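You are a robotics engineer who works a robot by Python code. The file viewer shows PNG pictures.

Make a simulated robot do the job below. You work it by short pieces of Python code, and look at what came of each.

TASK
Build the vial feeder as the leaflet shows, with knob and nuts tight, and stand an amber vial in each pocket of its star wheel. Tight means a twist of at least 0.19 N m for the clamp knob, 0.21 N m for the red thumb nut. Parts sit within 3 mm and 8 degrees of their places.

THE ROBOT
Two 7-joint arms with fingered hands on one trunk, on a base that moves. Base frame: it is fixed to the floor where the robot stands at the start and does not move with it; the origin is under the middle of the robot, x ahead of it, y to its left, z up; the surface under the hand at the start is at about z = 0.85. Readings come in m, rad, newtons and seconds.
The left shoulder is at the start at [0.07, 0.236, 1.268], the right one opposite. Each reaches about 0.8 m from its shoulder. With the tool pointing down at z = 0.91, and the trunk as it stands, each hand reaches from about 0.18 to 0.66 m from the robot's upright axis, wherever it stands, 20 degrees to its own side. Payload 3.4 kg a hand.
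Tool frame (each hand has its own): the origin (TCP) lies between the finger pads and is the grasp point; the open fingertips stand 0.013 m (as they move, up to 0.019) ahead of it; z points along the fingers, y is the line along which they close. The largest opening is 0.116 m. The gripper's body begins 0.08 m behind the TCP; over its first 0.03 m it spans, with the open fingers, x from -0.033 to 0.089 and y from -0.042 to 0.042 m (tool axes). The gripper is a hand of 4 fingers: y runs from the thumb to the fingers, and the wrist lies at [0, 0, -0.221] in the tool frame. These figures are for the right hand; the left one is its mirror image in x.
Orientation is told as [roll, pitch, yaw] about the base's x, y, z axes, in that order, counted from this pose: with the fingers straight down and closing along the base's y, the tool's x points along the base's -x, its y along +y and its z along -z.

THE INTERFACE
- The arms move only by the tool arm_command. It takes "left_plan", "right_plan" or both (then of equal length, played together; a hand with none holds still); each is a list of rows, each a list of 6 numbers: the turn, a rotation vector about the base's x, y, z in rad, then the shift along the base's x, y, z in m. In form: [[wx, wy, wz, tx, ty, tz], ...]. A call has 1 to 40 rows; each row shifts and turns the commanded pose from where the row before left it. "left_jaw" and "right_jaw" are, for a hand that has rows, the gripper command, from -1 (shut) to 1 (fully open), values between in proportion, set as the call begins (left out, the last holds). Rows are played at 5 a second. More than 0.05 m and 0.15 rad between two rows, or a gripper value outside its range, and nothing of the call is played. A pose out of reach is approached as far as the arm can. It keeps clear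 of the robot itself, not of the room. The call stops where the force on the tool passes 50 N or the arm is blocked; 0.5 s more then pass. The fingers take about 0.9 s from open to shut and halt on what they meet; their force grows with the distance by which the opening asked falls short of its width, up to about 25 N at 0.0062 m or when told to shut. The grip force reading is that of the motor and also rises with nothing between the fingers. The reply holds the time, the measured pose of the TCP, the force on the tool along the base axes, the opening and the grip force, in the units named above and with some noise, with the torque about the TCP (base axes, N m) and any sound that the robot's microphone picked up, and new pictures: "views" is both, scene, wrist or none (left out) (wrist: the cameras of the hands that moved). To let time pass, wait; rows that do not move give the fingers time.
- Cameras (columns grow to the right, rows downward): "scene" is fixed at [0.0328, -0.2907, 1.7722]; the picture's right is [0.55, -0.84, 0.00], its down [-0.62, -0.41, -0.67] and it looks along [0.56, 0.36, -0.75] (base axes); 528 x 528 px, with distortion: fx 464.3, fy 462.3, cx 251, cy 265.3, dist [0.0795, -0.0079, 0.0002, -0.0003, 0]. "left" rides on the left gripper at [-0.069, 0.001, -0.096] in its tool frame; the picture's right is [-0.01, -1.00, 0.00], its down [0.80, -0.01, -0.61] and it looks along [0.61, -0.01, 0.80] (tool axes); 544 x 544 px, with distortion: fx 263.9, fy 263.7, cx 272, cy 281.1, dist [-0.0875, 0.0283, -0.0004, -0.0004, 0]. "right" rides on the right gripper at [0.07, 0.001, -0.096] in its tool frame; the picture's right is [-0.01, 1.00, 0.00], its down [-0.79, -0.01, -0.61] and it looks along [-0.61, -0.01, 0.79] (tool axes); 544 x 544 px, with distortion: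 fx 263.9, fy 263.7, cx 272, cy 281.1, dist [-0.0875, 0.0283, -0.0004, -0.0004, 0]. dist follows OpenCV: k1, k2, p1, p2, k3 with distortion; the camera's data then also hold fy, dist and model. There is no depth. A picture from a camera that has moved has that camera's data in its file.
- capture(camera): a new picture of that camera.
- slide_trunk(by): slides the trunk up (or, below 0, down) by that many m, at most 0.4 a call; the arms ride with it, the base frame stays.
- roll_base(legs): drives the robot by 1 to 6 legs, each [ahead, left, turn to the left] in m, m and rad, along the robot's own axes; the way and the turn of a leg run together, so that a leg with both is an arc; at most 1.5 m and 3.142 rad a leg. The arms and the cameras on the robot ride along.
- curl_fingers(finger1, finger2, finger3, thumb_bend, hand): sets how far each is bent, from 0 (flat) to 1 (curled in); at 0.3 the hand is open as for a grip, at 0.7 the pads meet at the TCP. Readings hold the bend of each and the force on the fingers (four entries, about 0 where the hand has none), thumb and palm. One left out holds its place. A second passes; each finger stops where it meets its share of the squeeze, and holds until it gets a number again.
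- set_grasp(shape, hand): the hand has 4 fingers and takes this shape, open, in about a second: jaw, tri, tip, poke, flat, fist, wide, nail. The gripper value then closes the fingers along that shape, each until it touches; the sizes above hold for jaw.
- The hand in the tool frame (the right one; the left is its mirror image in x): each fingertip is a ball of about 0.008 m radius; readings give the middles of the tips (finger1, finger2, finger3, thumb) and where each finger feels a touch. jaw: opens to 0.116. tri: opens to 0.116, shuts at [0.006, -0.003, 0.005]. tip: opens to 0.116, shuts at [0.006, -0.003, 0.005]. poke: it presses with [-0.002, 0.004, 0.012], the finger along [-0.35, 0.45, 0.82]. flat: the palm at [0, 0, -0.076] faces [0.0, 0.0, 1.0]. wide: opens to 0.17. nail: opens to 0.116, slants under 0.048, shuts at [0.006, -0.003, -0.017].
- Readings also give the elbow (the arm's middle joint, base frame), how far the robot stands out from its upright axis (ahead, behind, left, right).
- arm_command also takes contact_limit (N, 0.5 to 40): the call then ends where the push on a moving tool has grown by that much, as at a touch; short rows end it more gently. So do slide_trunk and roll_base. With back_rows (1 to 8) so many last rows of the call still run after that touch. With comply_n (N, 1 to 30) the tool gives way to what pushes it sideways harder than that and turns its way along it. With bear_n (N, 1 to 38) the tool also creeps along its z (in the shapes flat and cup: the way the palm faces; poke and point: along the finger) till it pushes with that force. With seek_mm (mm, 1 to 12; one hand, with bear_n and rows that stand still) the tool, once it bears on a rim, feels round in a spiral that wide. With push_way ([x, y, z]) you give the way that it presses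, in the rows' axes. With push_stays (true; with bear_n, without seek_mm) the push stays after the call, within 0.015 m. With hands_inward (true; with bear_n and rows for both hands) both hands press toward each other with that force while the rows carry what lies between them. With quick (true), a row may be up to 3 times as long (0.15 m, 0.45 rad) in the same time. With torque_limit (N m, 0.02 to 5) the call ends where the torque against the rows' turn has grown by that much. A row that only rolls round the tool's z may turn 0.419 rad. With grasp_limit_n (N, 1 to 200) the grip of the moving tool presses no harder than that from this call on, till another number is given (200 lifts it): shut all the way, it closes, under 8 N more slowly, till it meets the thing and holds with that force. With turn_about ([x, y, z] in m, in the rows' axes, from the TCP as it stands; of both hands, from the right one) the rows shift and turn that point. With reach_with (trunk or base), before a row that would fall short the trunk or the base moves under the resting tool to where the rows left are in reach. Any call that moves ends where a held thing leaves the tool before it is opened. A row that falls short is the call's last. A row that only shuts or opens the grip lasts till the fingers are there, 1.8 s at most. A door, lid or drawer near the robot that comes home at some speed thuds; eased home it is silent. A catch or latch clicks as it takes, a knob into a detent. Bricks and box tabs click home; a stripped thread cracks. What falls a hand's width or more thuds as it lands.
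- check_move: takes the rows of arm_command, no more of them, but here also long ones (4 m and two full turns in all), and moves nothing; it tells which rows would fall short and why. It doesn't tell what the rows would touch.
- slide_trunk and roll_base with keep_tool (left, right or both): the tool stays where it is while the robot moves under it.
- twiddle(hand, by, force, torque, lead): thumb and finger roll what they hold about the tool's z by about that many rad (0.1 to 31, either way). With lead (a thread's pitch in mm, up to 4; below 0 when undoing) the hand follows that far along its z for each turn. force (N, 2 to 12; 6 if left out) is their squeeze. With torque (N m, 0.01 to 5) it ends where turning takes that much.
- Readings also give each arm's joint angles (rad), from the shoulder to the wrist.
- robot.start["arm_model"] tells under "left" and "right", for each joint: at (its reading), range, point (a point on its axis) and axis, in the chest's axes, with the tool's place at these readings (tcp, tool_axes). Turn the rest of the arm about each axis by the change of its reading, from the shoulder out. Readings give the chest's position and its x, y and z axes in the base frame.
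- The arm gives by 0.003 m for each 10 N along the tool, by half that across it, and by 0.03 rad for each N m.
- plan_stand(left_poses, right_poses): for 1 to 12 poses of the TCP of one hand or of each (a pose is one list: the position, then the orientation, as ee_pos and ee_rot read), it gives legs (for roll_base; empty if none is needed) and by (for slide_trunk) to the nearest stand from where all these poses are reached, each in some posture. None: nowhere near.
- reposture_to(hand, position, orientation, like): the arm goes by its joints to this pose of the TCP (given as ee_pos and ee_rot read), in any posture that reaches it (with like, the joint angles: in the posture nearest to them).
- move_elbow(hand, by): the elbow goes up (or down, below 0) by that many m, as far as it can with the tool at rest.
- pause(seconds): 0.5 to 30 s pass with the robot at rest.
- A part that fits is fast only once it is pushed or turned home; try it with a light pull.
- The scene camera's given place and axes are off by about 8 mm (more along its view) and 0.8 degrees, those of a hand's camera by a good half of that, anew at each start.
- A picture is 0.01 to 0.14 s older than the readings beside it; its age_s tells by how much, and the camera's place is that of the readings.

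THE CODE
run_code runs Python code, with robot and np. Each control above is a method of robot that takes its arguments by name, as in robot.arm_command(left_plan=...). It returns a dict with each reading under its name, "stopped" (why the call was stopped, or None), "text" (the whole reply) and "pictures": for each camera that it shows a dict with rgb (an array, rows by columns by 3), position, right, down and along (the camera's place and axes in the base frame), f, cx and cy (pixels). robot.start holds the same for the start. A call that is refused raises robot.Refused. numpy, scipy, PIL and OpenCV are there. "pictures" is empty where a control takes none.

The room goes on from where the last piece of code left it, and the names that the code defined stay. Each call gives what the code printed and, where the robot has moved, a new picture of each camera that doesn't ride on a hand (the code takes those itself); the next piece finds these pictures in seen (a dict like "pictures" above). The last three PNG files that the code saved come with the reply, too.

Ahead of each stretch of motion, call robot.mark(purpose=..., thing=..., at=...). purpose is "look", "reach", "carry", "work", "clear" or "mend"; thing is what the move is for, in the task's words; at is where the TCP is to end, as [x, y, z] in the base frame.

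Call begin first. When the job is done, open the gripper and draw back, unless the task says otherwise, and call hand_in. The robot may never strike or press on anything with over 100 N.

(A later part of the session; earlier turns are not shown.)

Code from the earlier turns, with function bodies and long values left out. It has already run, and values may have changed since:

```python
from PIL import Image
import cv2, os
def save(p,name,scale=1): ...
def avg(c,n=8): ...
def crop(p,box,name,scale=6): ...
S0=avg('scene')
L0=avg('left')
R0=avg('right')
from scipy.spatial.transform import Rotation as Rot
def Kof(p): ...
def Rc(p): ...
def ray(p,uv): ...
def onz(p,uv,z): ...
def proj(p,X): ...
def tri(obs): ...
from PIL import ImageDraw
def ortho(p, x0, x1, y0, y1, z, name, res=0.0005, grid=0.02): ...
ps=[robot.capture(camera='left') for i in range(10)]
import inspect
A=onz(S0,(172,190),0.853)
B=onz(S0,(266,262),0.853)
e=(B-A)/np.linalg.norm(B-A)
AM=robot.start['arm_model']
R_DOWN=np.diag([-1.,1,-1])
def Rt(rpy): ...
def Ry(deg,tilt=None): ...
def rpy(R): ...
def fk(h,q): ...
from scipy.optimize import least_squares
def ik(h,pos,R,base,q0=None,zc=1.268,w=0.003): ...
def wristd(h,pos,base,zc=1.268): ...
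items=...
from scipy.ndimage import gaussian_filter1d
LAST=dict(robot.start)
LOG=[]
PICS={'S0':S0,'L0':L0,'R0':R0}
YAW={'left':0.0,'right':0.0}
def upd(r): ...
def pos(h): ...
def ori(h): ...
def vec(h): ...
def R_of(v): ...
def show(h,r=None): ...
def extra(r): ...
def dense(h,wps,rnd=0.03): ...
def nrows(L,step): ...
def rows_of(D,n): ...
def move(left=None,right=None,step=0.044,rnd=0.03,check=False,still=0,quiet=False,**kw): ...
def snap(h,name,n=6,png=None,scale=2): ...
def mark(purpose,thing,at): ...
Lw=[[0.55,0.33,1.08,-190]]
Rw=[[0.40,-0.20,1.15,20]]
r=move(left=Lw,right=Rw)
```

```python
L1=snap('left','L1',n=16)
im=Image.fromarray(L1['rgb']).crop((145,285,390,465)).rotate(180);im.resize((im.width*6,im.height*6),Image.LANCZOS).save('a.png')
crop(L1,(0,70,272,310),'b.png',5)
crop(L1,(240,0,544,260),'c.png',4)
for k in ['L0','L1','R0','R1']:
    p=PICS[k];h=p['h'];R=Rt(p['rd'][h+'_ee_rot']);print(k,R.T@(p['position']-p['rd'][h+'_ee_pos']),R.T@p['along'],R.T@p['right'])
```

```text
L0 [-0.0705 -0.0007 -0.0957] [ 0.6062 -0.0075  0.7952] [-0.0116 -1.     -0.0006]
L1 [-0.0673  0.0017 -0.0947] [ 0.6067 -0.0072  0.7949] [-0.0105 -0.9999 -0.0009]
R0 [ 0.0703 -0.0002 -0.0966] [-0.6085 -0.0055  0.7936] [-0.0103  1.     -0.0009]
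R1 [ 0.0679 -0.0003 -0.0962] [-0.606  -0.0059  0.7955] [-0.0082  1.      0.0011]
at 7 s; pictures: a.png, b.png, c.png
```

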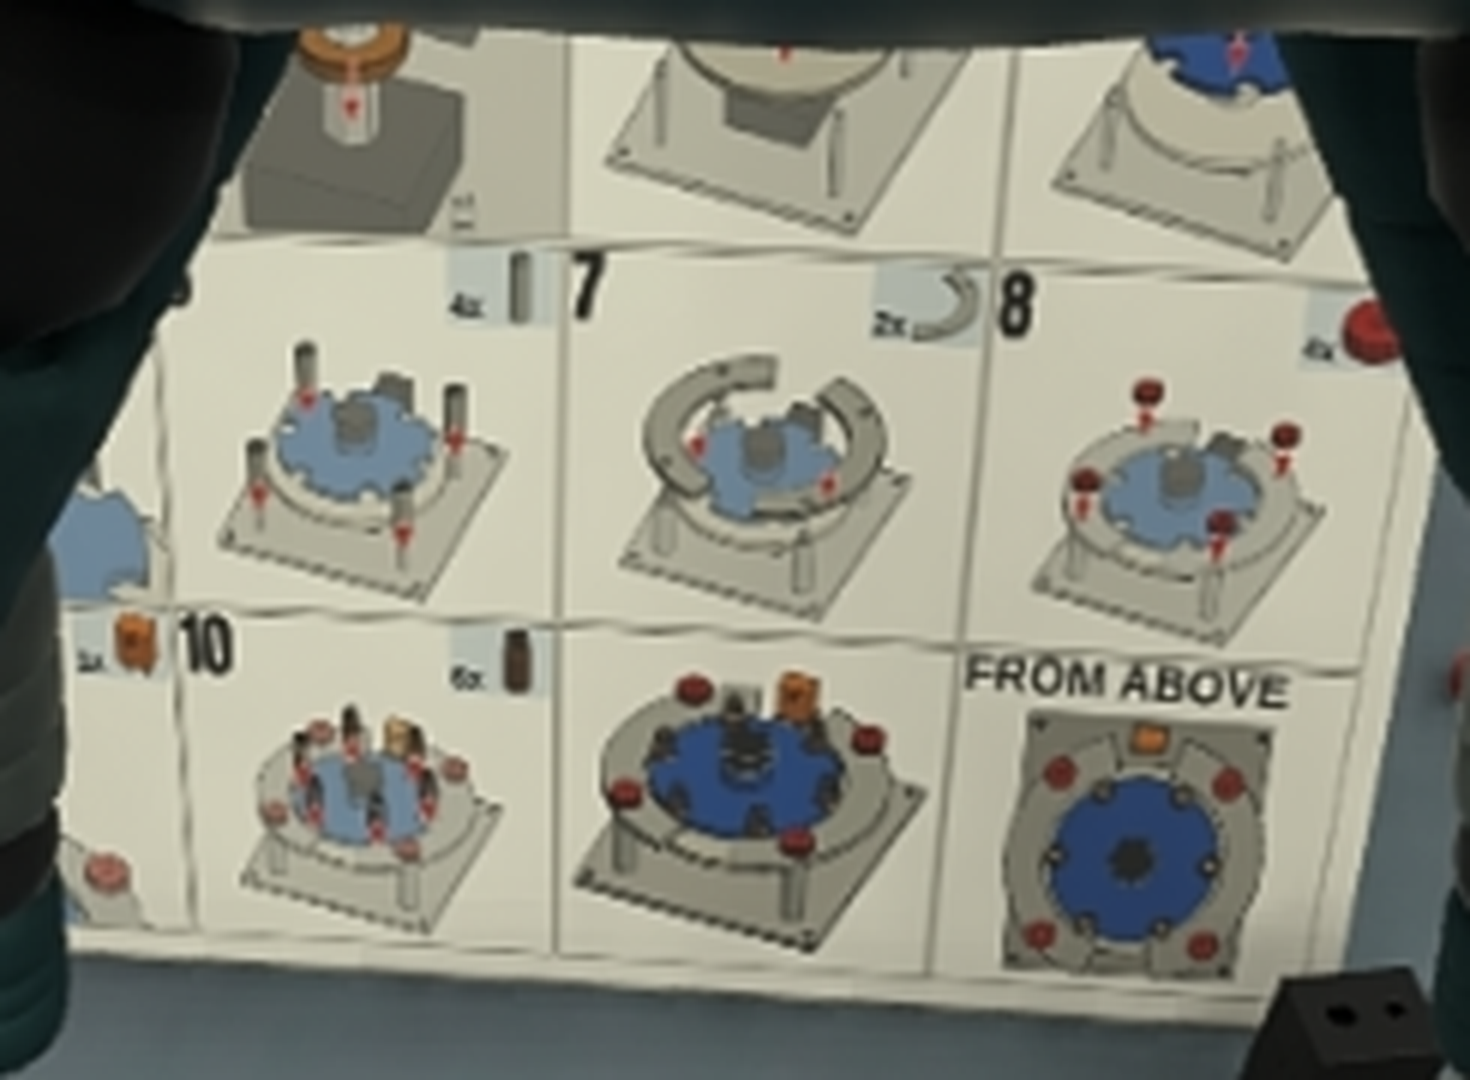

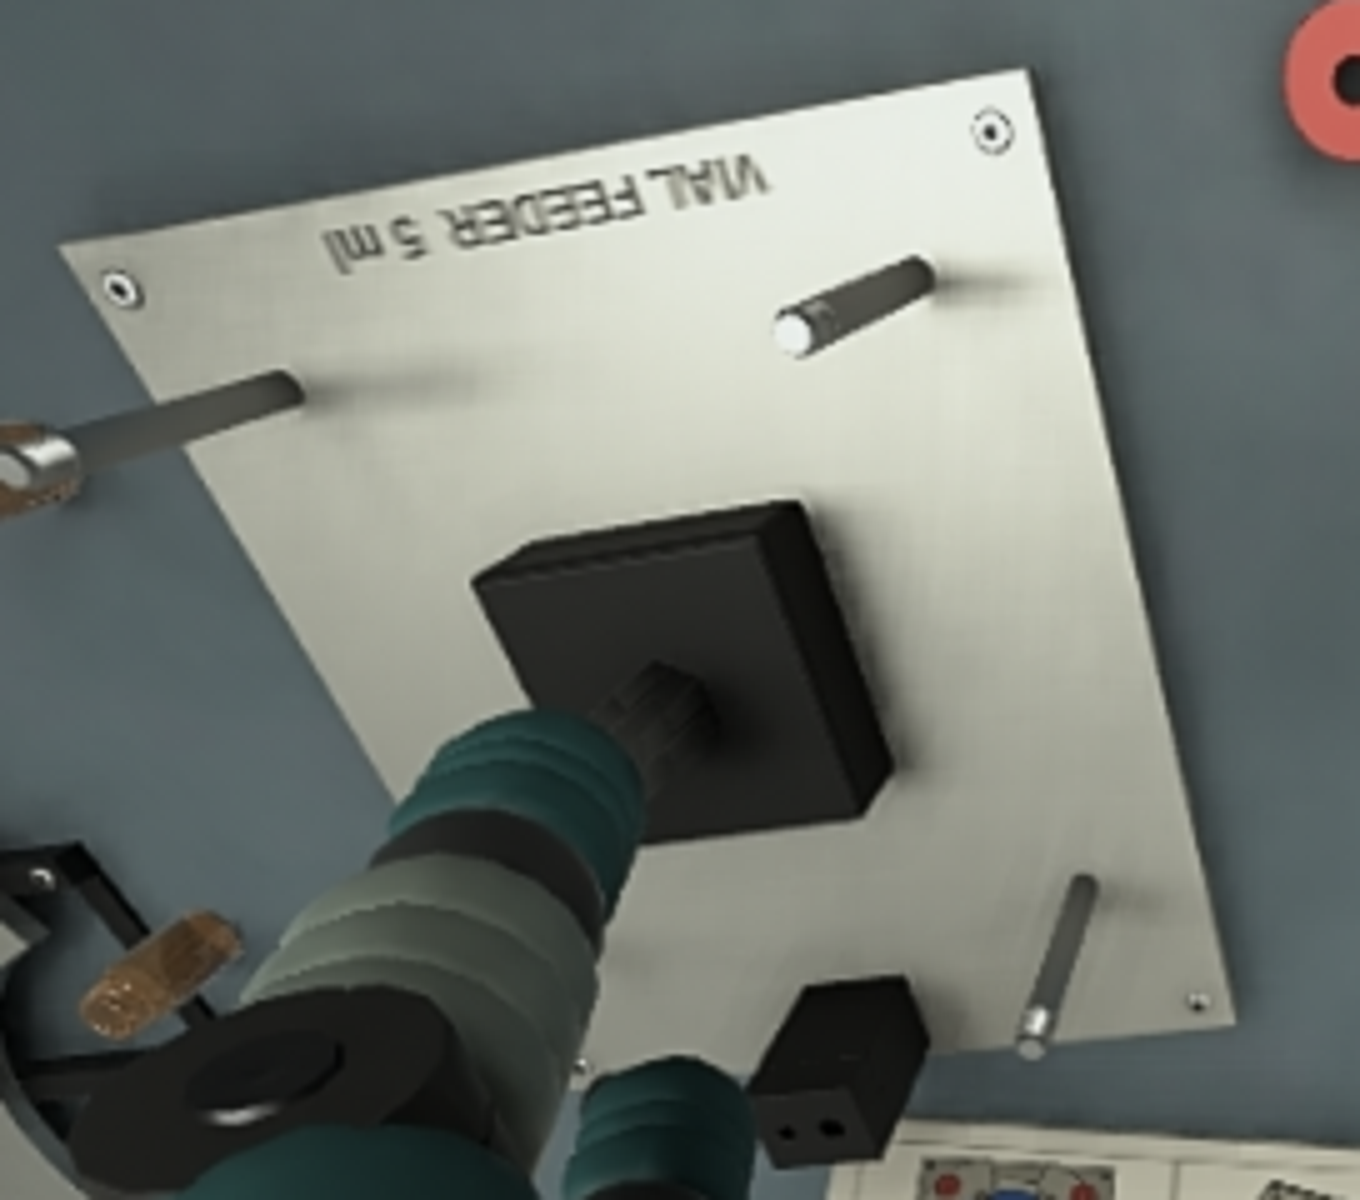

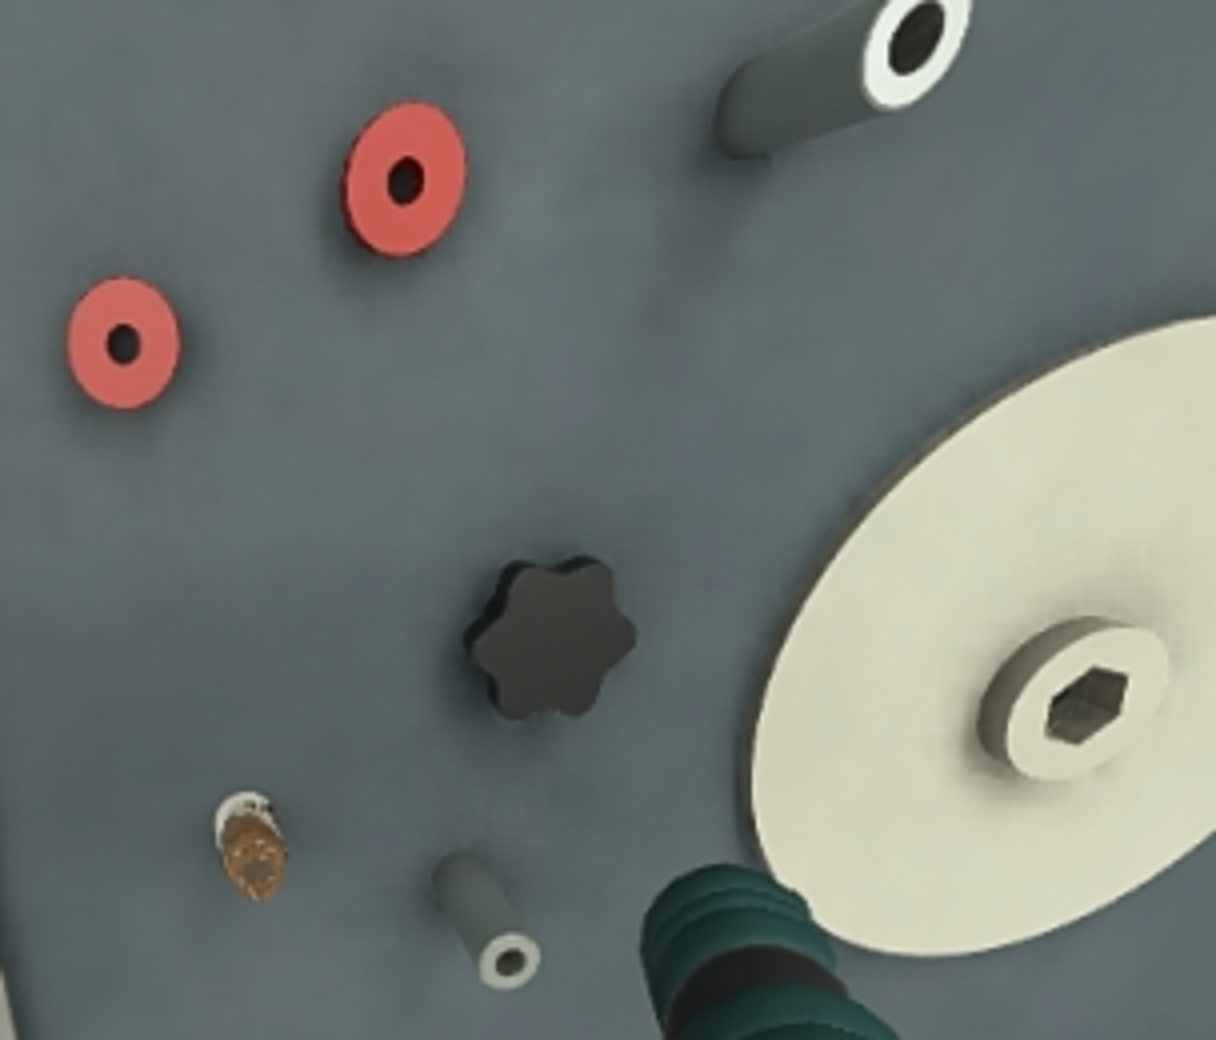

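```python
from scipy.ndimage import map_coordinates
def onzs(p,uvs,z):
    n=cv2.undistortPointsIter(np.array(uvs,float).reshape(-1,1,2),Kof(p),np.array(p['dist']),None,None,(3,50,1e-9))[:,0] if hasattr(cv2,'undistortPointsIter') else cv2.undistortPoints(np.array(uvs,float).reshape(-1,1,2),Kof(p),np.array(p['dist']))[:,0]
    d=np.c_[n,np.ones(len(n))]@Rc(p).T;o=np.array(p['position']);return o+d*((z-o[2])/d[:,2])[:,None]
def samp(p,uv,ch):
    im=p['rgb'].astype(float)@np.array(ch,float)
    return map_coordinates(im,[uv[:,1],uv[:,0]],order=1,mode='nearest')
GRAY=(1/3,1/3,1/3);RED=(1,-.5,-.5);BLUE=(-1,0,1)
def edgepts(p,C,N,w,ch,sign,thr=0.3):
    # C: 3d points, N: normals; returns subpixel edge points (3d, pixel), strength
    t=np.linspace(-w,w,61);X=C[:,None]+t[None,:,None]*N[:,None]
    uv=proj(p,X.reshape(-1,3));v=samp(p,uv,ch).reshape(len(C),-1)
    uv=uv.reshape(len(C),-1,2)
    pxs=np.linalg.norm(uv[:,-1]-uv[:,0],axis=1).mean()/60
    g=gaussian_filter1d(v,max(0.7/pxs,0.6),axis=1,order=1,mode='nearest')
    g=np.abs(g) if sign==0 else g*sign
    i=np.clip(g.argmax(1),1,59);k=np.arange(len(C));a,b,c=g[k,i-1],g[k,i],g[k,i+1]
    off=np.clip(0.5*(a-c)/(a-2*b+c-1e-9),-1,1);tt=(i+off)*(2*w/60)-w
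    E=C+tt[:,None]*N;ins=(uv.min((1,2))>1)&(uv.max((1,2))<p['rgb'].shape[0]-2)
    ok=(b>thr*np.percentile(b,75))&(i>1)&(i<59)&ins
    return E,ok
def circ(p,c,r,ch=GRAY,sign=-1,w=0.003,arc=(0,360),fixr=False,it=3,mask=None):
    c=np.array(c,float)
    for k in range(it):
        a=np.radians(np.linspace(arc[0],arc[1],90,endpoint=False));N=np.c_[np.cos(a),np.sin(a),0*a]
        if mask is not None: N=N[mask(np.degrees(a))]
        E,ok=edgepts(p,c+r*N,N,w if k==0 else max(w/2,0.001),ch,sign);E=E[ok]
        f=lambda x:np.linalg.norm(E[:,:2]-x[:2],axis=1)-(r if fixr else x[2])
        s=least_squares(f,[c[0],c[1],r],loss='cauchy',f_scale=0.0002,x_scale=1e-3);c[:2]=s.x[:2]
        if not fixr: r=s.x[2]
    return dict(c=c,r=r,uv=proj(p,c)[0],n=len(E),res=np.median(np.abs(s.fun)),E=proj(p,E))
def drawpts(p,ptsl,name,box=None,scale=4):
    box=box or (0,0,p['rgb'].shape[1],p['rgb'].shape[0])
    im=Image.fromarray(p['rgb']).crop(box);im=im.resize((im.width*scale,im.height*scale),Image.BICUBIC);D=ImageDraw.Draw(im)
    for j,pts in enumerate(ptsl):
        col=[(0,255,0),(255,255,0),(0,255,255),(255,0,255)][j%4]
        for u,v in np.atleast_2d(pts):
            x=(u+.5-box[0])*scale;y=(v+.5-box[1])*scale;D.ellipse([x-1,y-1,x+1,y+1],fill=col)
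    im.save(name)
def blob(p,uv,rad=3,sign=-1):
    u,v=uv
    for k in range(3):
        g=np.mgrid[-rad:rad+.01:.25,-rad:rad+.01:.25].reshape(2,-1).T;g=g[np.linalg.norm(g,axis=1)<=rad]
        I=samp(p,g+[u,v],GRAY)*sign;wt=np.clip(I-(np.median(I)+I.max())/2,0,None);u,v=np.array([u,v])+(g*wt[:,None]).sum(0)/wt.sum()
    return np.array([u,v])
OBS={}  # feature -> {pic: uv}
def addo(f,k,uv): OBS.setdefault(f,{})[k]=np.array(uv,float)
def addc(f,k,uv,z,r,**kw):
    p=PICS[k];o=circ(p,onz(p,uv,z),r,**kw);addo(f,k,o['uv']);print(f,k,o['c'],'r %.4f n %d res %.5f'%(o['r'],o['n'],o['res']),o['uv']);return o
for f,k,uv in [('nut1','L0',(213,131)),('nut2','L0',(269,112)),('nut1','L1',(341,45)),('nut2','L1',(271,86)),('nut3','R0',(87,175)),('nut4','R0',(326,299)),('nut4','R1',(293,367))]:
    addc(f,k,uv,0.861,0.014,ch=(1,0,0))
for f,k,uv in [('sp1','L0',(131,139)),('sp1','L1',(469,9)),('sp2','L1',(367,240)),('sp3','R0',(172,96)),('sp4','R0',(103,16)),('sp3','R1',(242,223)),('sp4','R1',(213,160))]:
    addc(f,k,uv,0.915,0.0085)
for f,k,uv in [('scNL','L0',(329.6,116.3)),('scNR','L0',(483.3,131)),('scNL','L1',(197.7,96)),('scNR','L1',(23.4,127.3)),('scFL','L1',(239.2,270)),('g1a','R0',(248.3,184.3)),('g1b','R0',(250,267.3)),('g1a','R1',(269,283)),('g1b','R1',(243,335))]:
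    b=blob(PICS[k],uv,2 if f[0]=='s' else 4);addo(f,k,b);print(f,k,b)
for f,k,uv in [('stNL','L0',(373,99)),('stNL','L1',(158.2,136))]:
    b=blob(PICS[k],uv,5,1);addo(f,k,b);print(f,k,b)
for f,o in OBS.items():
    if len(o)>1: print(f,tri([(PICS[k],uv) for k,uv in o.items()]))
```

```text
nut1 L0 [0.4655 0.4132 0.861 ] r 0.0136 n 90 res 0.00006 [212.4916 130.7692]
nut2 L0 [0.4867 0.3433 0.861 ] r 0.0136 n 90 res 0.00010 [268.7646 111.6085]
nut1 L1 [0.4582 0.4086 0.861 ] r 0.0137 n 90 res 0.00005 [340.9518  44.9311]
nut2 L1 [0.4795 0.3382 0.861 ] r 0.0137 n 90 res 0.00005 [270.3592  85.7223]
nut3 R0 [ 0.5957 -0.3881  0.861 ] r 0.0140 n 90 res 0.00004 [ 85.9634 175.3691]
nut4 R0 [0.8566 0.0136 0.861 ] r 0.0141 n 90 res 0.00005 [326.1016 299.5572]
nut4 R1 [0.8549 0.0121 0.861 ] r 0.0139 n 81 res 0.00005 [292.9419 367.3127]
sp1 L0 [0.4646 0.4935 0.915 ] r 0.0084 n 90 res 0.00007 [130.6897 139.8527]
sp1 L1 [0.4575 0.4891 0.915 ] r 0.0084 n 56 res 0.00006 [468.4521   9.2112]
sp2 L1 [0.6399 0.4222 0.915 ] r 0.0086 n 90 res 0.00012 [366.8392 240.0282]
sp3 R0 [ 0.4972 -0.2107  0.915 ] r 0.0087 n 90 res 0.00005 [172.2032  96.5224]
sp4 R0 [ 0.4282 -0.2654  0.915 ] r 0.0086 n 85 res 0.00009 [102.8429  16.1589]
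sp3 R1 [ 0.4958 -0.213   0.915 ] r 0.0087 n 90 res 0.00006 [241.7931 223.6617]
sp4 R1 [ 0.4275 -0.2674  0.915 ] r 0.0086 n 90 res 0.00004 [213.1834 160.3614]
scNL L0 [329.7227 116.5885]
scNR L0 [484.1127 131.3083]
scNL L1 [197.5861  96.134 ]
scNR L1 [ 23.2617 127.5388]
scFL L1 [239.0247 271.0146]
g1a R0 [248.4368 184.2443]
g1b R0 [250.0102 267.2299]
g1a R1 [268.7694 283.3143]
g1b R1 [242.9805 335.1208]
stNL L0 [373.0929  99.0681]
stNL L1 [157.8668 136.4257]
nut1 (array([0.4454, 0.4451, 0.698 ]), [array([ 0.4, -0.2]), array([ 0.5, -0.4])])
nut2 (array([0.4791, 0.3411, 0.758 ]), [array([2. , 0.5]), array([2.4, 0.1])])
nut4 (array([0.8602, 0.0146, 0.857 ]), [array([-0.,  0.]), array([ 0., -0.])])
sp1 (array([0.4508, 0.5358, 0.831 ]), [array([-0.5,  1. ]), array([-1.7,  2.2])])
sp3 (array([ 0.4975, -0.2124,  0.9108]), [array([-0.3,  0.3]), array([ 0.3, -0.1])])
sp4 (array([ 0.428 , -0.2673,  0.912 ]), [array([-0.4,  0.4]), array([ 0.4, -0.2])])
scNL (array([0.4771, 0.2584, 0.8224]), [array([2.3, 2.3]), array([3.6, 1.9])])
scNR (array([0.4691, 0.0542, 0.8451]), [array([0.5, 2.9]), array([4. , 2.8])])
g1a (array([ 0.615 , -0.1333,  0.8695]), [array([-0.3,  0.3]), array([ 0.3, -0.1])])
g1b (array([ 0.7679, -0.1397,  0.8696]), [array([-0.2,  0.2]), array([ 0.2, -0.1])])
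stNL (array([0.5017, 0.2368, 0.9212]), [array([2.4, 3. ]), array([4.1, 2.1])])
at 7 s; pictures: none, as the robot has not moved
```

```python
mark('reach','washer',[0.79,0.53,1.084])
r=upd(robot.roll_base(legs=[[0.24,0.20,0.0]]))
print(r['text'])
L2=snap('left','L2',n=10,png='a.png');R2=snap('right','R2',png='b.png')
for k in ['L2','R2']:
    p=PICS[k];h=p['h'];R=Rt(p['rd'][h+'_ee_rot']);print(k,R.T@(p['position']-p['rd'][h+'_ee_pos']),R.T@p['along'],R.T@p['right'])
```

```text
clock: 9.8
left_ee_pos: [0.7884, 0.5252, 1.083]
left_ee_rot: [0.0, -0.003, 2.966]
left_ft_force: [-0.7, 0.6, 0.0]
left_ft_torque: [-0.01, 0.0, 0.03]
left_finger_gap: 0.1157
left_grip_force: 0.0
left_shape: jaw
left_bend: [0.3, 0.3, 0.3, 0.3]
left_finger forces: [0.0, 0.0, 0.0, 0.0, 0.0, 0.1]
left_fingertips: [[-0.0183, 0.0661, 0.0048], [0.0184, 0.0655, 0.0051], [0.0197, -0.0668, 0.005], [-0.0196, -0.0665, 0.0051]]
left_joint angles: [1.356, 0.859, -1.121, 1.347, 1.363, -1.817, -1.314]
left_elbow: [0.5037, 0.6213, 1.2358]
right_ee_pos: [0.6376, -0.0039, 1.1504]
right_ee_rot: [-0.001, -0.005, 0.345]
right_ft_force: [-0.3, 0.7, 0.3]
right_ft_torque: [0.02, 0.0, 0.01]
right_finger_gap: 0.1159
right_grip_force: 0.0
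right_shape: jaw
right_bend: [0.3, 0.3, 0.3, 0.3]
right_finger forces: [0.0, 0.1, 0.0, 0.0, 0.0, 0.0]
right_fingertips: [[0.0187, 0.0657, 0.0053], [-0.0184, 0.0652, 0.0054], [-0.0187, -0.0665, 0.0048], [0.0193, -0.0666, 0.0053]]
right_joint angles: [1.742, 1.009, -1.412, 2.079, -1.346, 1.785, 2.327]
right_elbow: [0.4772, -0.2536, 1.3011]
trunk travel left (down, up): [-0.774, 0.166]
robot x, y, heading: [0.2398, 0.1978, 0.005]
stands out: [0.597, 0.263, 0.497, 0.518]
chest position: [0.2419, 0.1972, 1.2674]
chest axes: [[1.0, -0.0002, -0.0024], [0.0002, 1.0, 0.0001], [0.0024, -0.0001, 1.0]]
L2 [-0.0687 -0.0001 -0.0964] [ 0.6063 -0.0052  0.7953] [-0.0083 -0.9999 -0.0002]
R2 [ 0.0683 -0.     -0.097 ] [-0.6071 -0.0046  0.7946] [-0.0088  0.9999 -0.001 ]
at 10 s; pictures: scene, a.png, b.png
```

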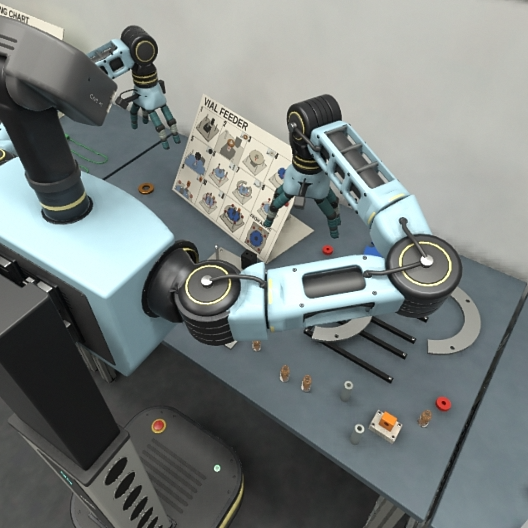

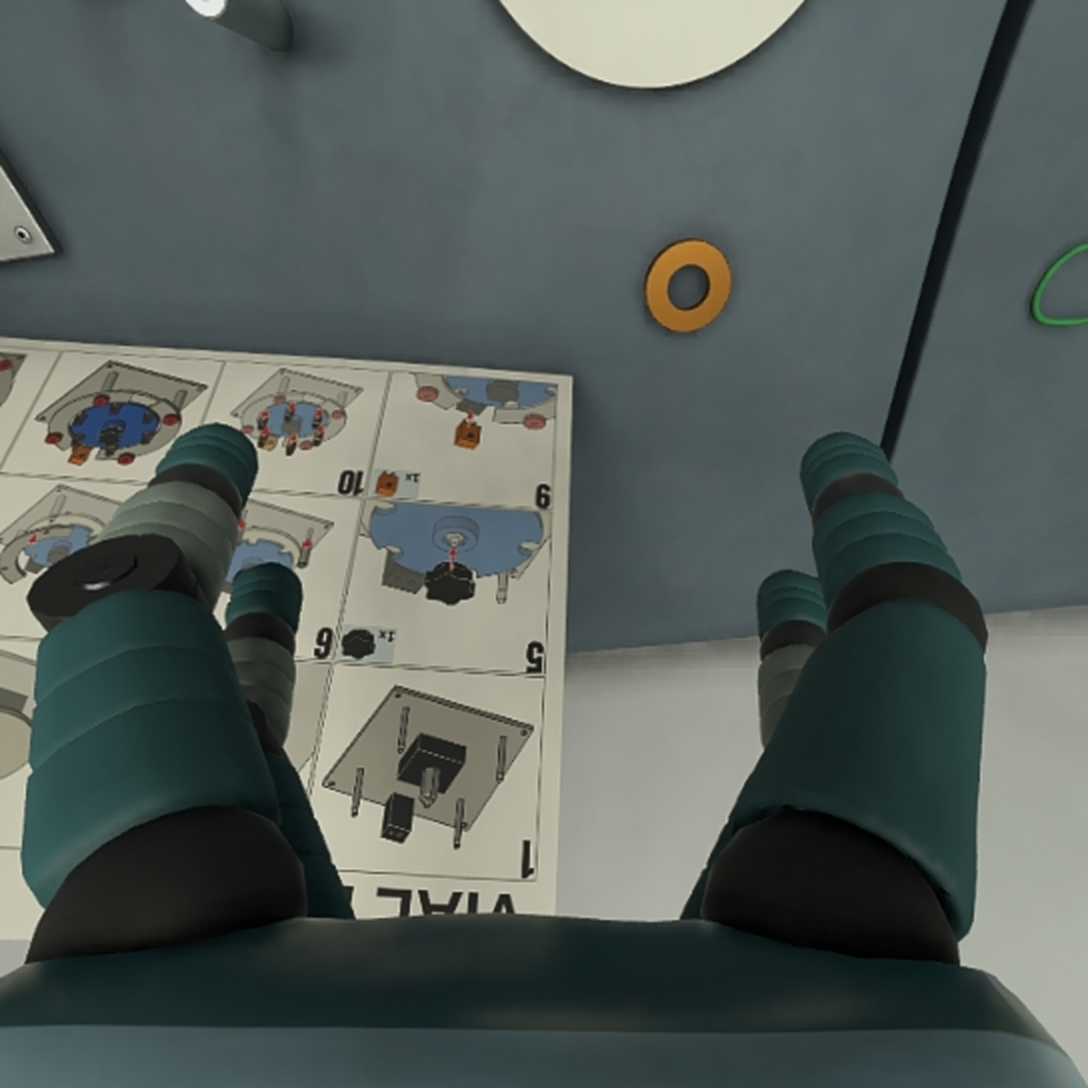

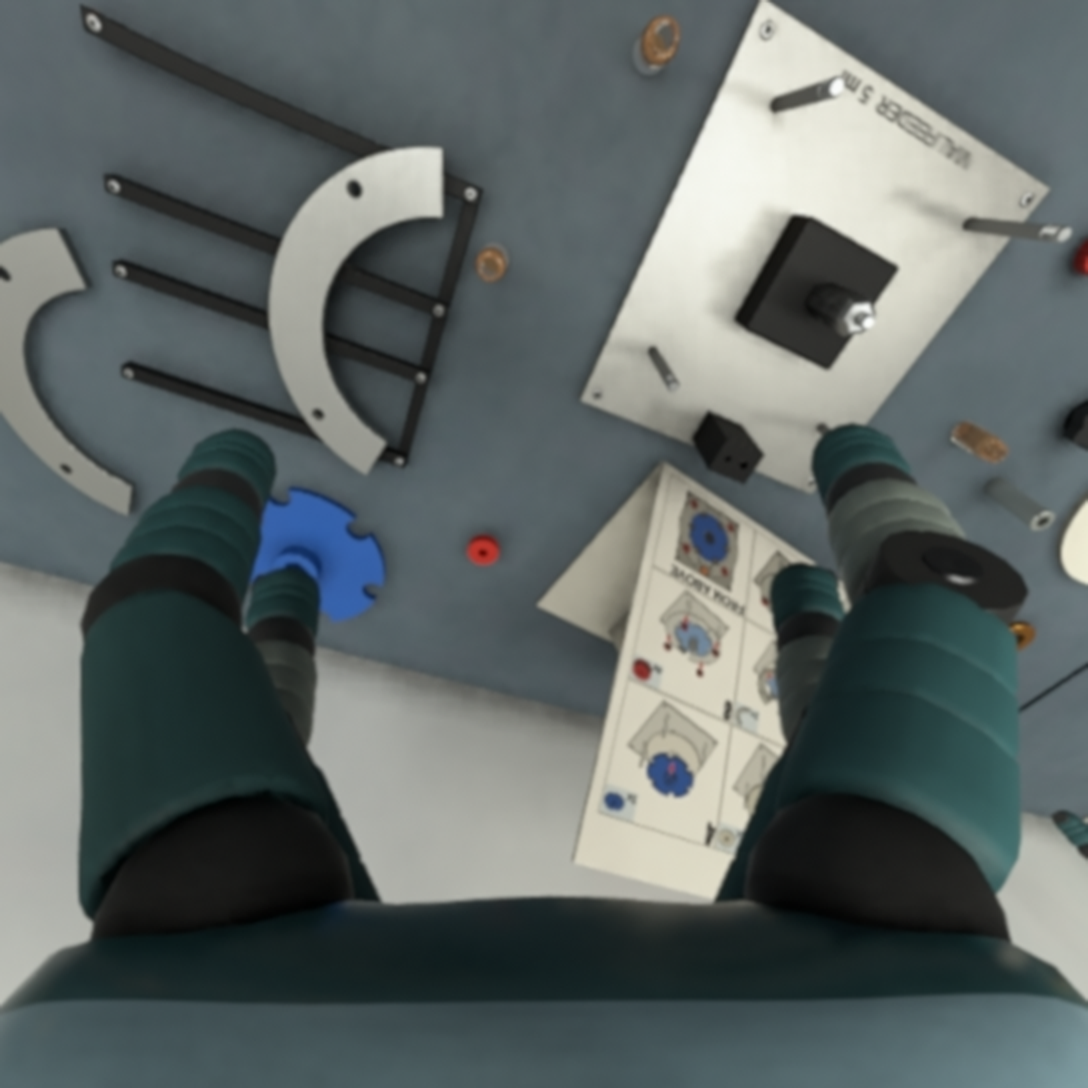

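```python
im=Image.fromarray(L2['rgb']).crop((140,170,300,450)).rotate(180);im.resize((im.width*5,im.height*5),Image.LANCZOS).save('a.png')
R2=snap('right','R2',n=12)
crop(R2,(280,0,544,260),'b.png',5)
crop(R2,(0,0,280,300),'c.png',4)
o=addc('washer','L2',(344,142),0.858,0.0225,ch=(1,0,-1),w=0.005)
o=circ(L2,o['c'],0.010,ch=(1,0,-1),sign=1);print(o['c'],o['r'])
```

```text
washer L2 [0.7841 0.6079 0.858 ] r 0.0238 n 90 res 0.00003 [343.6089 143.3607]
[0.7841 0.6079 0.858 ] 0.011745956316407248
at 10 s; pictures: a.png, b.png, c.png
```

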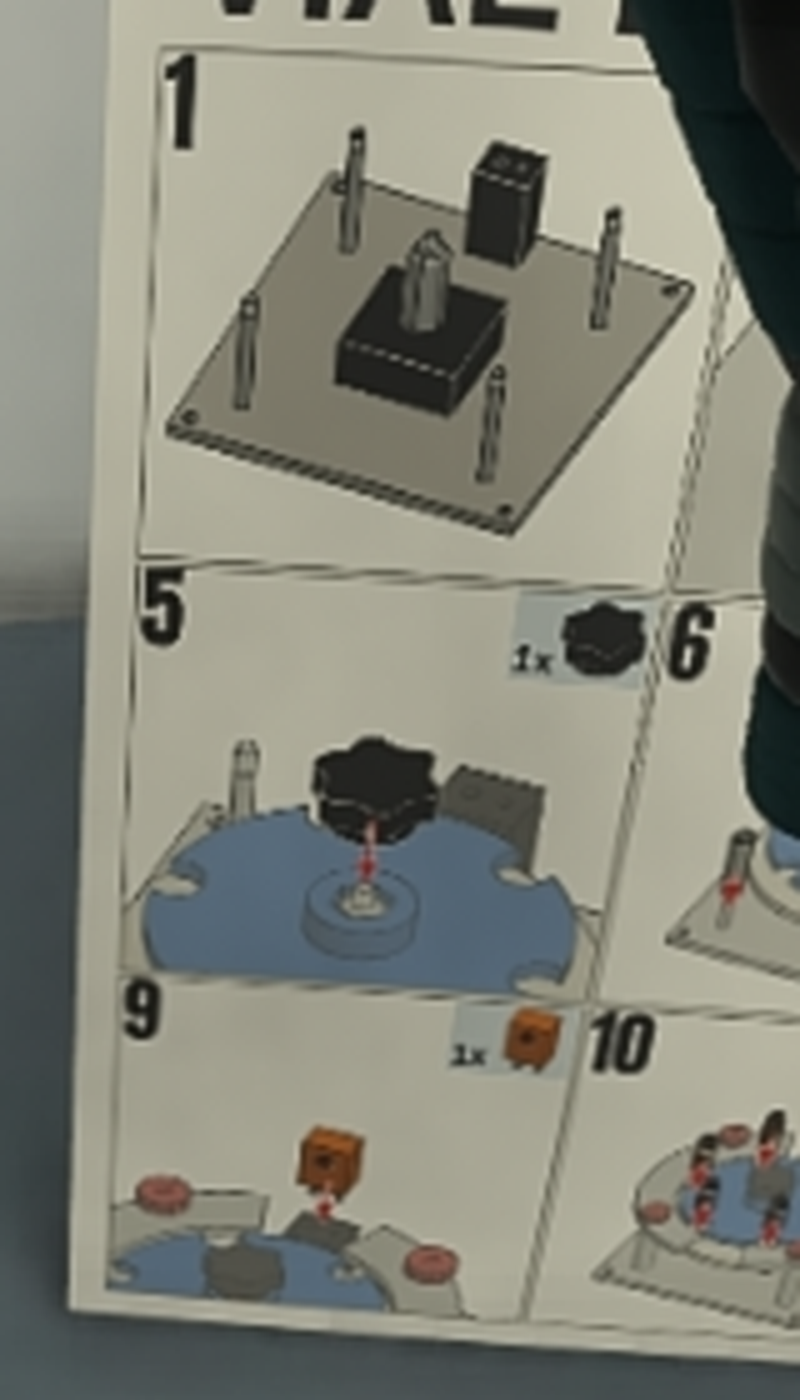

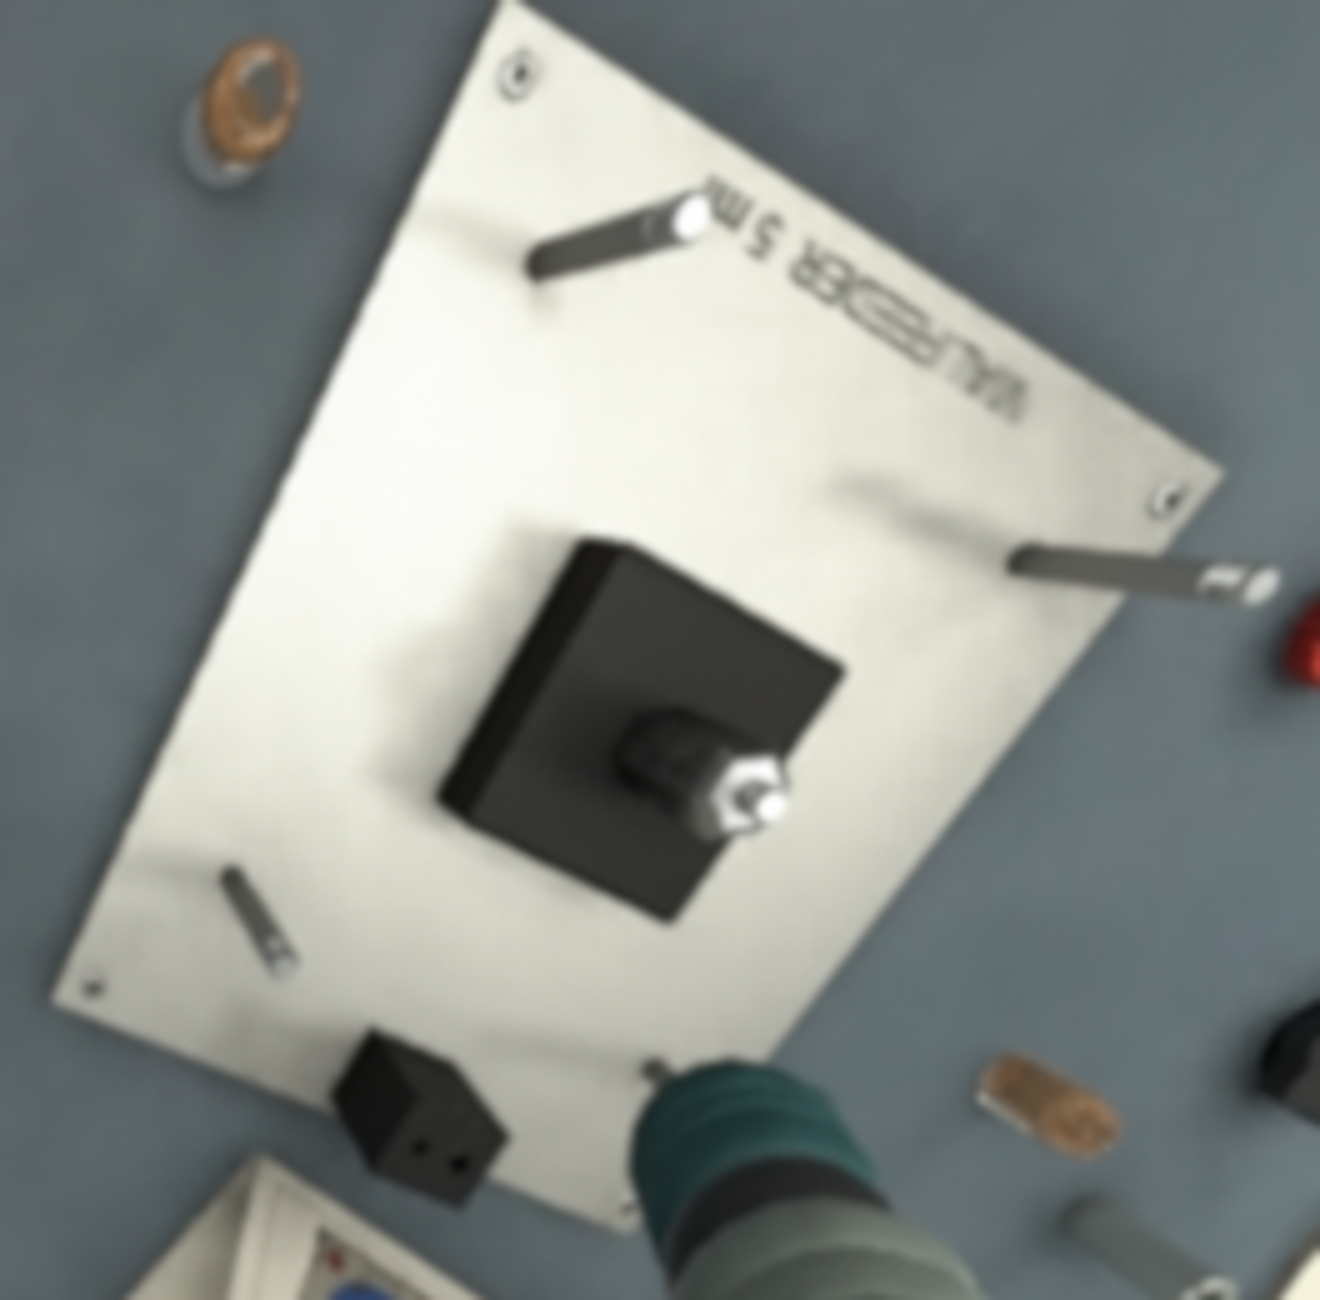

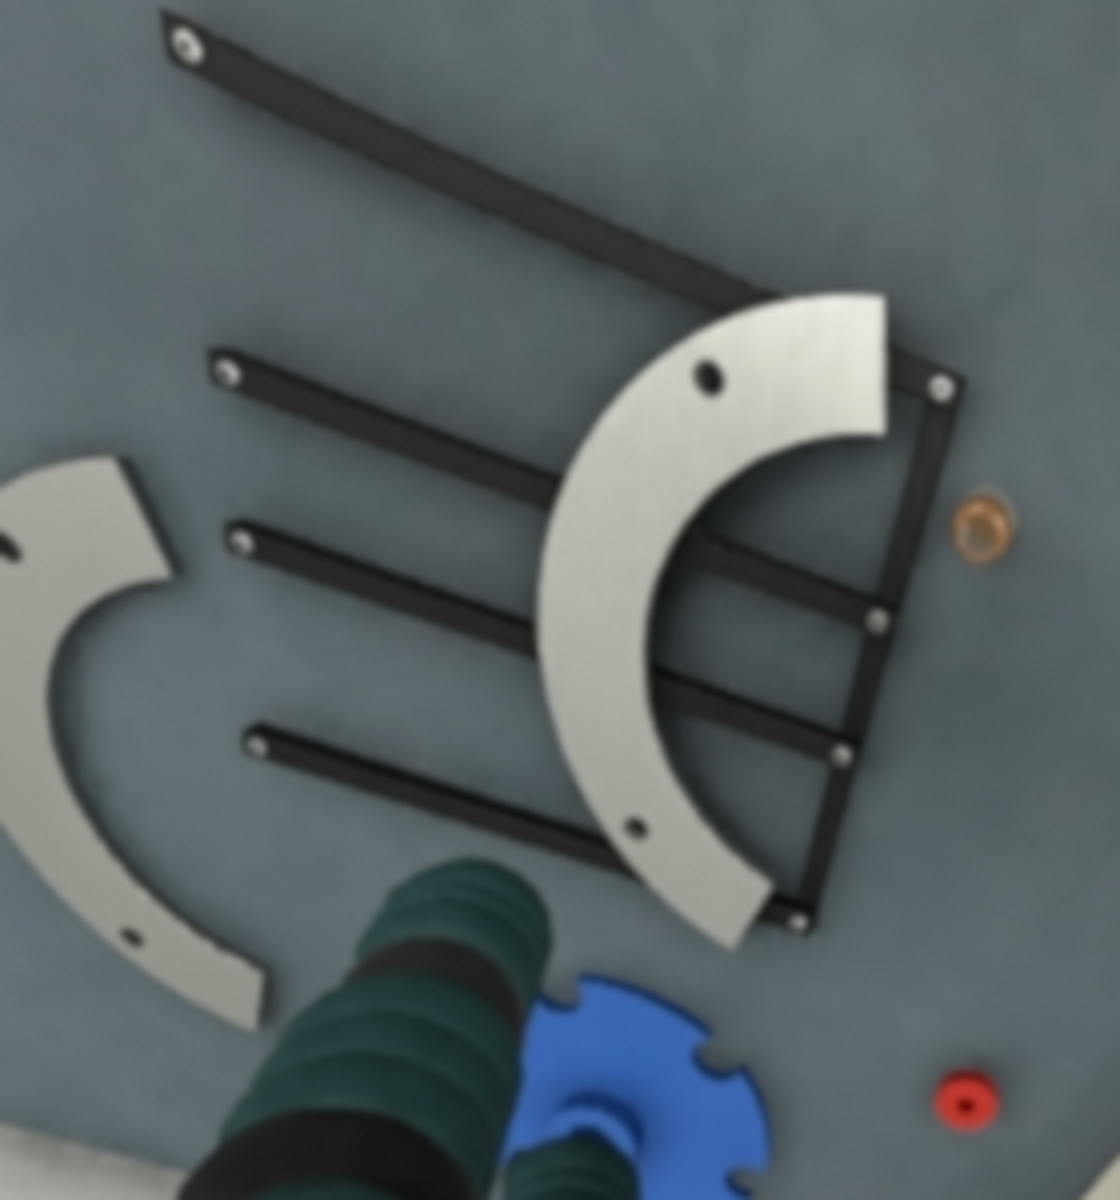

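```python
def addb(f,k,uv,rad=2,sign=-1):
    b=blob(PICS[k],uv,rad,sign) if rad else np.array(uv,float);addo(f,k,b);return b
for a in [('scNR','R2',(383.5,14.1),2),('scNL','R2',(513.5,99.1),1.5),('scFR','R2',(298.1,197.1),3),('stNR','R2',(417.9,42.9),6,1),('stNL','R2',(532.1,116.5),4,1),('shaft','R2',(433.5,160.5),0),('stFR','R2',(336.5,192.9),0),
 ('phS','R2',(363.5,228.9),3),('phB','R2',(371.3,232.3),3),('phS','L1',(156.9,295.9),3),('phB','L1',(166,295.3),4),('g1a','R2',(176.8,93.8),6),('g1b','R2',(158.6,206.4),4),
 ('scFL','L2',(10.5,116.7),2),('scNR','R0',(397.8,67.8),1.5),('scFR','R0',(360.7,226.2),1.5),('stNR','R0',(439.8,92.5),4,1),('stNR','L0',(523.2,113.2),3,1),('stFL','L1',(205.9,279.3),0),('stNR','L1',(2,163),0),
 ('rk1','R0',(154,167),4,1),('rk2','R0',(164,212),3,1),('rk3','R0',(169,238.5),3,1),('rk4','R0',(177,272),3,1),('rk5','R0',(292,169.5),4,1),('rk6','R0',(288.5,215),3,1),('rk7','R0',(286.7,241.2),3,1),('rk8','R0',(284.2,274.7),3,1),
 ('rk1','R2',(46,11),6,1),('rk2','R2',(56.5,92.5),5,1),('rk3','R2',(60,135),4,1),('rk4','R2',(64,185.5),4,1),('rk5','R2',(234.8,96.3),5,1),('rk6','R2',(219,154.5),4,1),('rk7','R2',(210,188),4,1),('rk8','R2',(199.3,229.7),4,1),
 ('rk1','R1',(194.5,245.5),3,1),('rk2','R1',(186.7,278),3,1),('rk3','R1',(182,297),3,1),('rk4','R1',(176.5,321),3,1),('rk5','R1',(305.8,281.5),3,1),('rk6','R1',(289.5,308.5),3,1),('rk7','R1',(280.5,324.5),3,1),('rk5','L1',(7.8,245),4,1)]:
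    addb(*a)
addc('nut4','R2',(241.3,275),0.861,0.014,ch=(1,0,0))
addc('sp2','R2',(520,260),0.915,0.0085)
RAW={}
CAL={'left':np.zeros(6),'right':np.zeros(6)}
def corr(p,c,d=np.zeros(6)):
    raw=p.get('raw') or {k:np.array(p[k]) for k in ['position','right','down','along']}
    R=Rc(raw);q=dict(p);q['raw']=raw
    q['position']=raw['position']+R@c[:3]+d[:3]
    R2_=Rot.from_rotvec(d[3:]).as_matrix()@R@Rot.from_rotvec(c[3:]).as_matrix()
    q['right'],q['down'],q['along']=R2_.T
    return q
FEAT={};DP={}
def ba(sp=0.0003,sr=0.0005,spx=0.3,verbose=True,skip=()):
    fs=[f for f,o in OBS.items() if len(o)>1 and f not in skip];ks=sorted({k for f in fs for k in OBS[f]})
    X0=np.array([FEAT.get(f,None) if f in FEAT else tri([(PICS[k],uv) for k,uv in OBS[f].items()])[0] for f in fs])
    byk={k:[(i,OBS[f][k]) for i,f in enumerate(fs) if k in OBS[f]] for k in ks}
    def un(x): return {'left':x[:6],'right':x[6:12]},x[12:12+6*len(ks)].reshape(-1,6),x[12+6*len(ks):].reshape(-1,3)
    def res(x,det=False):
        c,d,X=un(x);r=[];dd={}
        for j,k in enumerate(ks):
            q=corr(PICS[k],c[PICS[k]['h']],d[j]);e=proj(q,X[[i for i,_ in byk[k]]])-np.array([u for _,u in byk[k]]);dd[k]=e
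            e=e.ravel()/spx;r.append(np.sign(e)*np.sqrt(2*4*(np.sqrt(1+e*e/4)-1)))
        if det: return dd
        r+=[(x[:12].reshape(2,6)/([.003]*3+[.006]*3)).ravel(),(d/([sp]*3+[sr]*3)).ravel()]
        for grp in SAMEZ:
            z=[X[fs.index(f),2] for f in grp if f in fs]
            if len(z)>1: r.append((np.array(z)-np.mean(z))/0.0001)
        for f,z,s in ZPRI:
            if f in fs: r.append([(X[fs.index(f),2]-z)/s])
        return np.concatenate(r)
    x0=np.r_[CAL['left'],CAL['right'],np.array([DP.get(k,np.zeros(6)) for k in ks]).ravel(),X0.ravel()]
    s=least_squares(res,x0,x_scale=1e-3,max_nfev=25);c,d,X=un(s.x);CAL.update(c)
    C=np.sqrt(np.diag(np.linalg.inv(s.jac.T@s.jac)))
    for f,x in zip(fs,X): FEAT[f]=x
    for j,k in enumerate(ks): DP[k]=d[j]
    for k in PICS:
        if 'h' in PICS[k]: PICS[k].update(corr(PICS[k],CAL[PICS[k]['h']],DP.get(k,np.zeros(6))))
    print('cost',2*s.cost,'n',len(s.fun)-len(s.x));print('CAL',{h:CAL[h]*1000 for h in CAL},'sd',C[:12]*1000)
    if verbose:
        dd=res(s.x,True)
        for k in ks: print(k,'d',np.round(DP[k]*1000,2),' '.join('%s(%.1f,%.1f)'%(fs[i],*e) for (i,_),e in zip(byk[k],dd[k]) if np.abs(e).max()>0.45))
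        for i,f in enumerate(fs):
            if not f.startswith('rk'): print(f,X[i],np.round(C[12+6*len(ks)+3*i:][:3]*1000,1))
SAMEZ=[['nut1','nut2','nut3','nut4'],['sp1','sp2','sp3','sp4'],['scNL','scNR','scFL','scFR'],['stNL','stNR','stFL','stFR'],['g1a','g1b'],['phS','phB'],['rk%d'%i for i in range(1,9)]];ZPRI=[]
ba()
```

```text
nut4 R2 [0.8608 0.0141 0.861 ] r 0.0141 n 90 res 0.00003 [241.1757 275.5773]
sp2 R2 [0.6448 0.4169 0.915 ] r 0.0091 n 80 res 0.00017 [520.8161 260.0786]
cost 137.49605887287652 n 84
CAL {'left': array([ 4.0168,  0.0661,  0.5796, -8.7945, -0.722 , -6.1114]), 'right': array([ 1.9413,  0.7719, -0.2652, -1.7385,  1.0335,  0.3092])} sd [0.4764 1.4184 1.7298 1.9589 1.3974 1.3179 1.1757 1.4623 1.7796 1.6385 1.6427 1.5213]
L0 d [-0.02  0.04 -0.11  0.07  0.07  0.09] scNR(-0.1,0.5) stNR(-0.1,-1.0)
L1 d [-0.04  0.07  0.11  0.03  0.03 -0.09] 
L2 d [ 0.04  0.   -0.01  0.01 -0.03  0.03] 
R0 d [ 0.39  0.    0.03  0.13 -0.42  0.1 ] rk4(0.8,-1.3)
R1 d [-0.02  0.11  0.01  0.28  0.07 -0.15] rk4(-0.1,-2.0) rk5(0.2,0.5)
R2 d [-0.35 -0.23 -0.03 -0.54  0.26  0.06] rk4(-0.5,4.3)
nut1 [0.4613 0.4111 0.8585] [0.4 0.6 3. ]
nut2 [0.483  0.3405 0.8585] [0.3 0.3 3. ]
nut4 [0.8623 0.0172 0.8585] [1.9 1.  3. ]
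sp1 [0.4597 0.4934 0.9103] [0.4 0.5 2.2]
sp2 [0.6457 0.427  0.9103] [0.5 0.6 2.2]
sp3 [ 0.4989 -0.21    0.9103] [0.8 0.9 2.2]
sp4 [ 0.4291 -0.2654  0.9103] [0.8 0.9 2.2]
scNL [0.4795 0.2666 0.8619] [0.3 0.4 2.2]
scNR [0.4713 0.0672 0.8619] [0.5 0.6 2.2]
scFL [0.6984 0.2578 0.8619] [0.5 0.5 2.2]
g1a [ 0.6169 -0.1306  0.8695] [0.7 0.8 2.4]
g1b [ 0.7701 -0.1371  0.8695] [1.  0.9 2.4]
stNL [0.5018 0.242  0.9353] [0.3 0.4 2.2]
scFR [0.6915 0.058  0.8619] [0.7 0.7 2.2]
stNR [0.4955 0.0904 0.9353] [0.4 0.6 2.2]
phS [0.6865 0.1514 0.9134] [0.6 0.6 2.2]
phB [0.6869 0.1646 0.9134] [0.6 0.6 2.2]
at 10 s; pictures: none, as the robot has not moved
```

```python
for k in ['R0','R1','R2']: OBS['rk4'].pop(k,None)
OBS.pop('rk4');FEAT.pop('rk4')
ba(verbose=False)
W=onz(L2,OBS['washer']['L2'],0.856);print(W)
def jaw(g): return float(np.clip(g/0.116*2-1,-1,1))
def tcp_cam(p):
    # TCP pose implied by the camera's stated pose
    h=p['h'];raw=p.get('raw',p);R=Rc(raw)@CT[h][1].T;return raw['position']-R@CT[h][0],R
def fitCT():
    global CT;CT={}
    for h in ['left','right']:
        t=[];Rs=[]
        for p in PICS.values():
            if p.get('h')==h:
                raw=p.get('raw',p);R=Rt(p['rd'][h+'_ee_rot']);t.append(R.T@(raw['position']-p['rd'][h+'_ee_pos']));Rs.append(R.T@Rc(raw))
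        CT[h]=(np.mean(t,0),Rot.from_matrix(Rs).mean().as_matrix())
fitCT();print(CT)
def snap(h,name,n=6,png=None,scale=2):
    p=avg(h,n);p['rd']=dict(LAST);p['h']=h;p=corr(p,CAL[h]);PICS[name]=p
    t,R=tcp_cam(p);print(name,'tcp by cam',t,np.round(np.degrees(rpy(R)),2),'reading',pos(h))
    if png: save(p,png,scale)
    return p
Lw=[[W[0],W[1],0.96,-180],[W[0],W[1],0.895,-180]]
move(left=Lw,check=True)
mark('reach','washer',Lw[-1][:3])
r=move(left=Lw,left_jaw=jaw(0.052))
print(r['left_fingertips'],r['left_bend'])
L3=snap('left','L3',png='a.png')
```

```text
cost 47.48085186128397 n 80
CAL {'left': array([ 4.0097, -0.078 ,  0.5244, -9.3242, -0.5339, -6.3167]), 'right': array([ 2.1739,  0.3924, -0.5864, -3.3164,  0.7171, -0.2204])} sd [0.4752 1.4189 1.7299 1.9633 1.3974 1.3159 1.184  1.4636 1.781  1.6557 1.6585 1.5346]
[0.7878 0.6106 0.856 ]
{'left': (array([-0.0688,  0.0003, -0.0956]), array([[-0.0102,  0.7951,  0.6064],
       [-0.9999, -0.0078, -0.0066],
       [-0.0006, -0.6064,  0.7951]])), 'right': (array([ 0.0688, -0.0002, -0.0966]), array([[-0.0091, -0.7945, -0.6072],
       [ 1.    , -0.0074, -0.0053],
       [-0.0003, -0.6072,  0.7945]]))}
7 rows: every row is in reach
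left fingertips at the last pose, as now bent (base frame): [[0.769, 0.546, 0.89], [0.807, 0.546, 0.89], [0.807, 0.678, 0.89], [0.769, 0.678, 0.89]]
left pos [0.7882, 0.613, 0.8943] rot [ -0.11  -0.06 180.08] F [-0.9, 0.6, 0.5] T [-0.01, 0.01, 0.0] gap 0.0516 grip 0.0 q [1.038, 0.855, -1.147, 1.033, 1.271, -1.403, -1.442] stopped None t 11.9
  > left joints allow a turn about the tool's z of: [1.571, -4.538]
[[-0.0185, 0.0343, 0.0047], [0.019, 0.0337, 0.005], [0.0182, -0.0337, 0.0048], [-0.019, -0.0344, 0.0055]] [0.52, 0.52, 0.52, 0.52]
L3 tcp by cam [0.7884 0.6135 0.8961] [ -0.14  -0.06 179.88] reading [0.7882 0.613  0.8943]
at 12 s; pictures: scene, a.png
```

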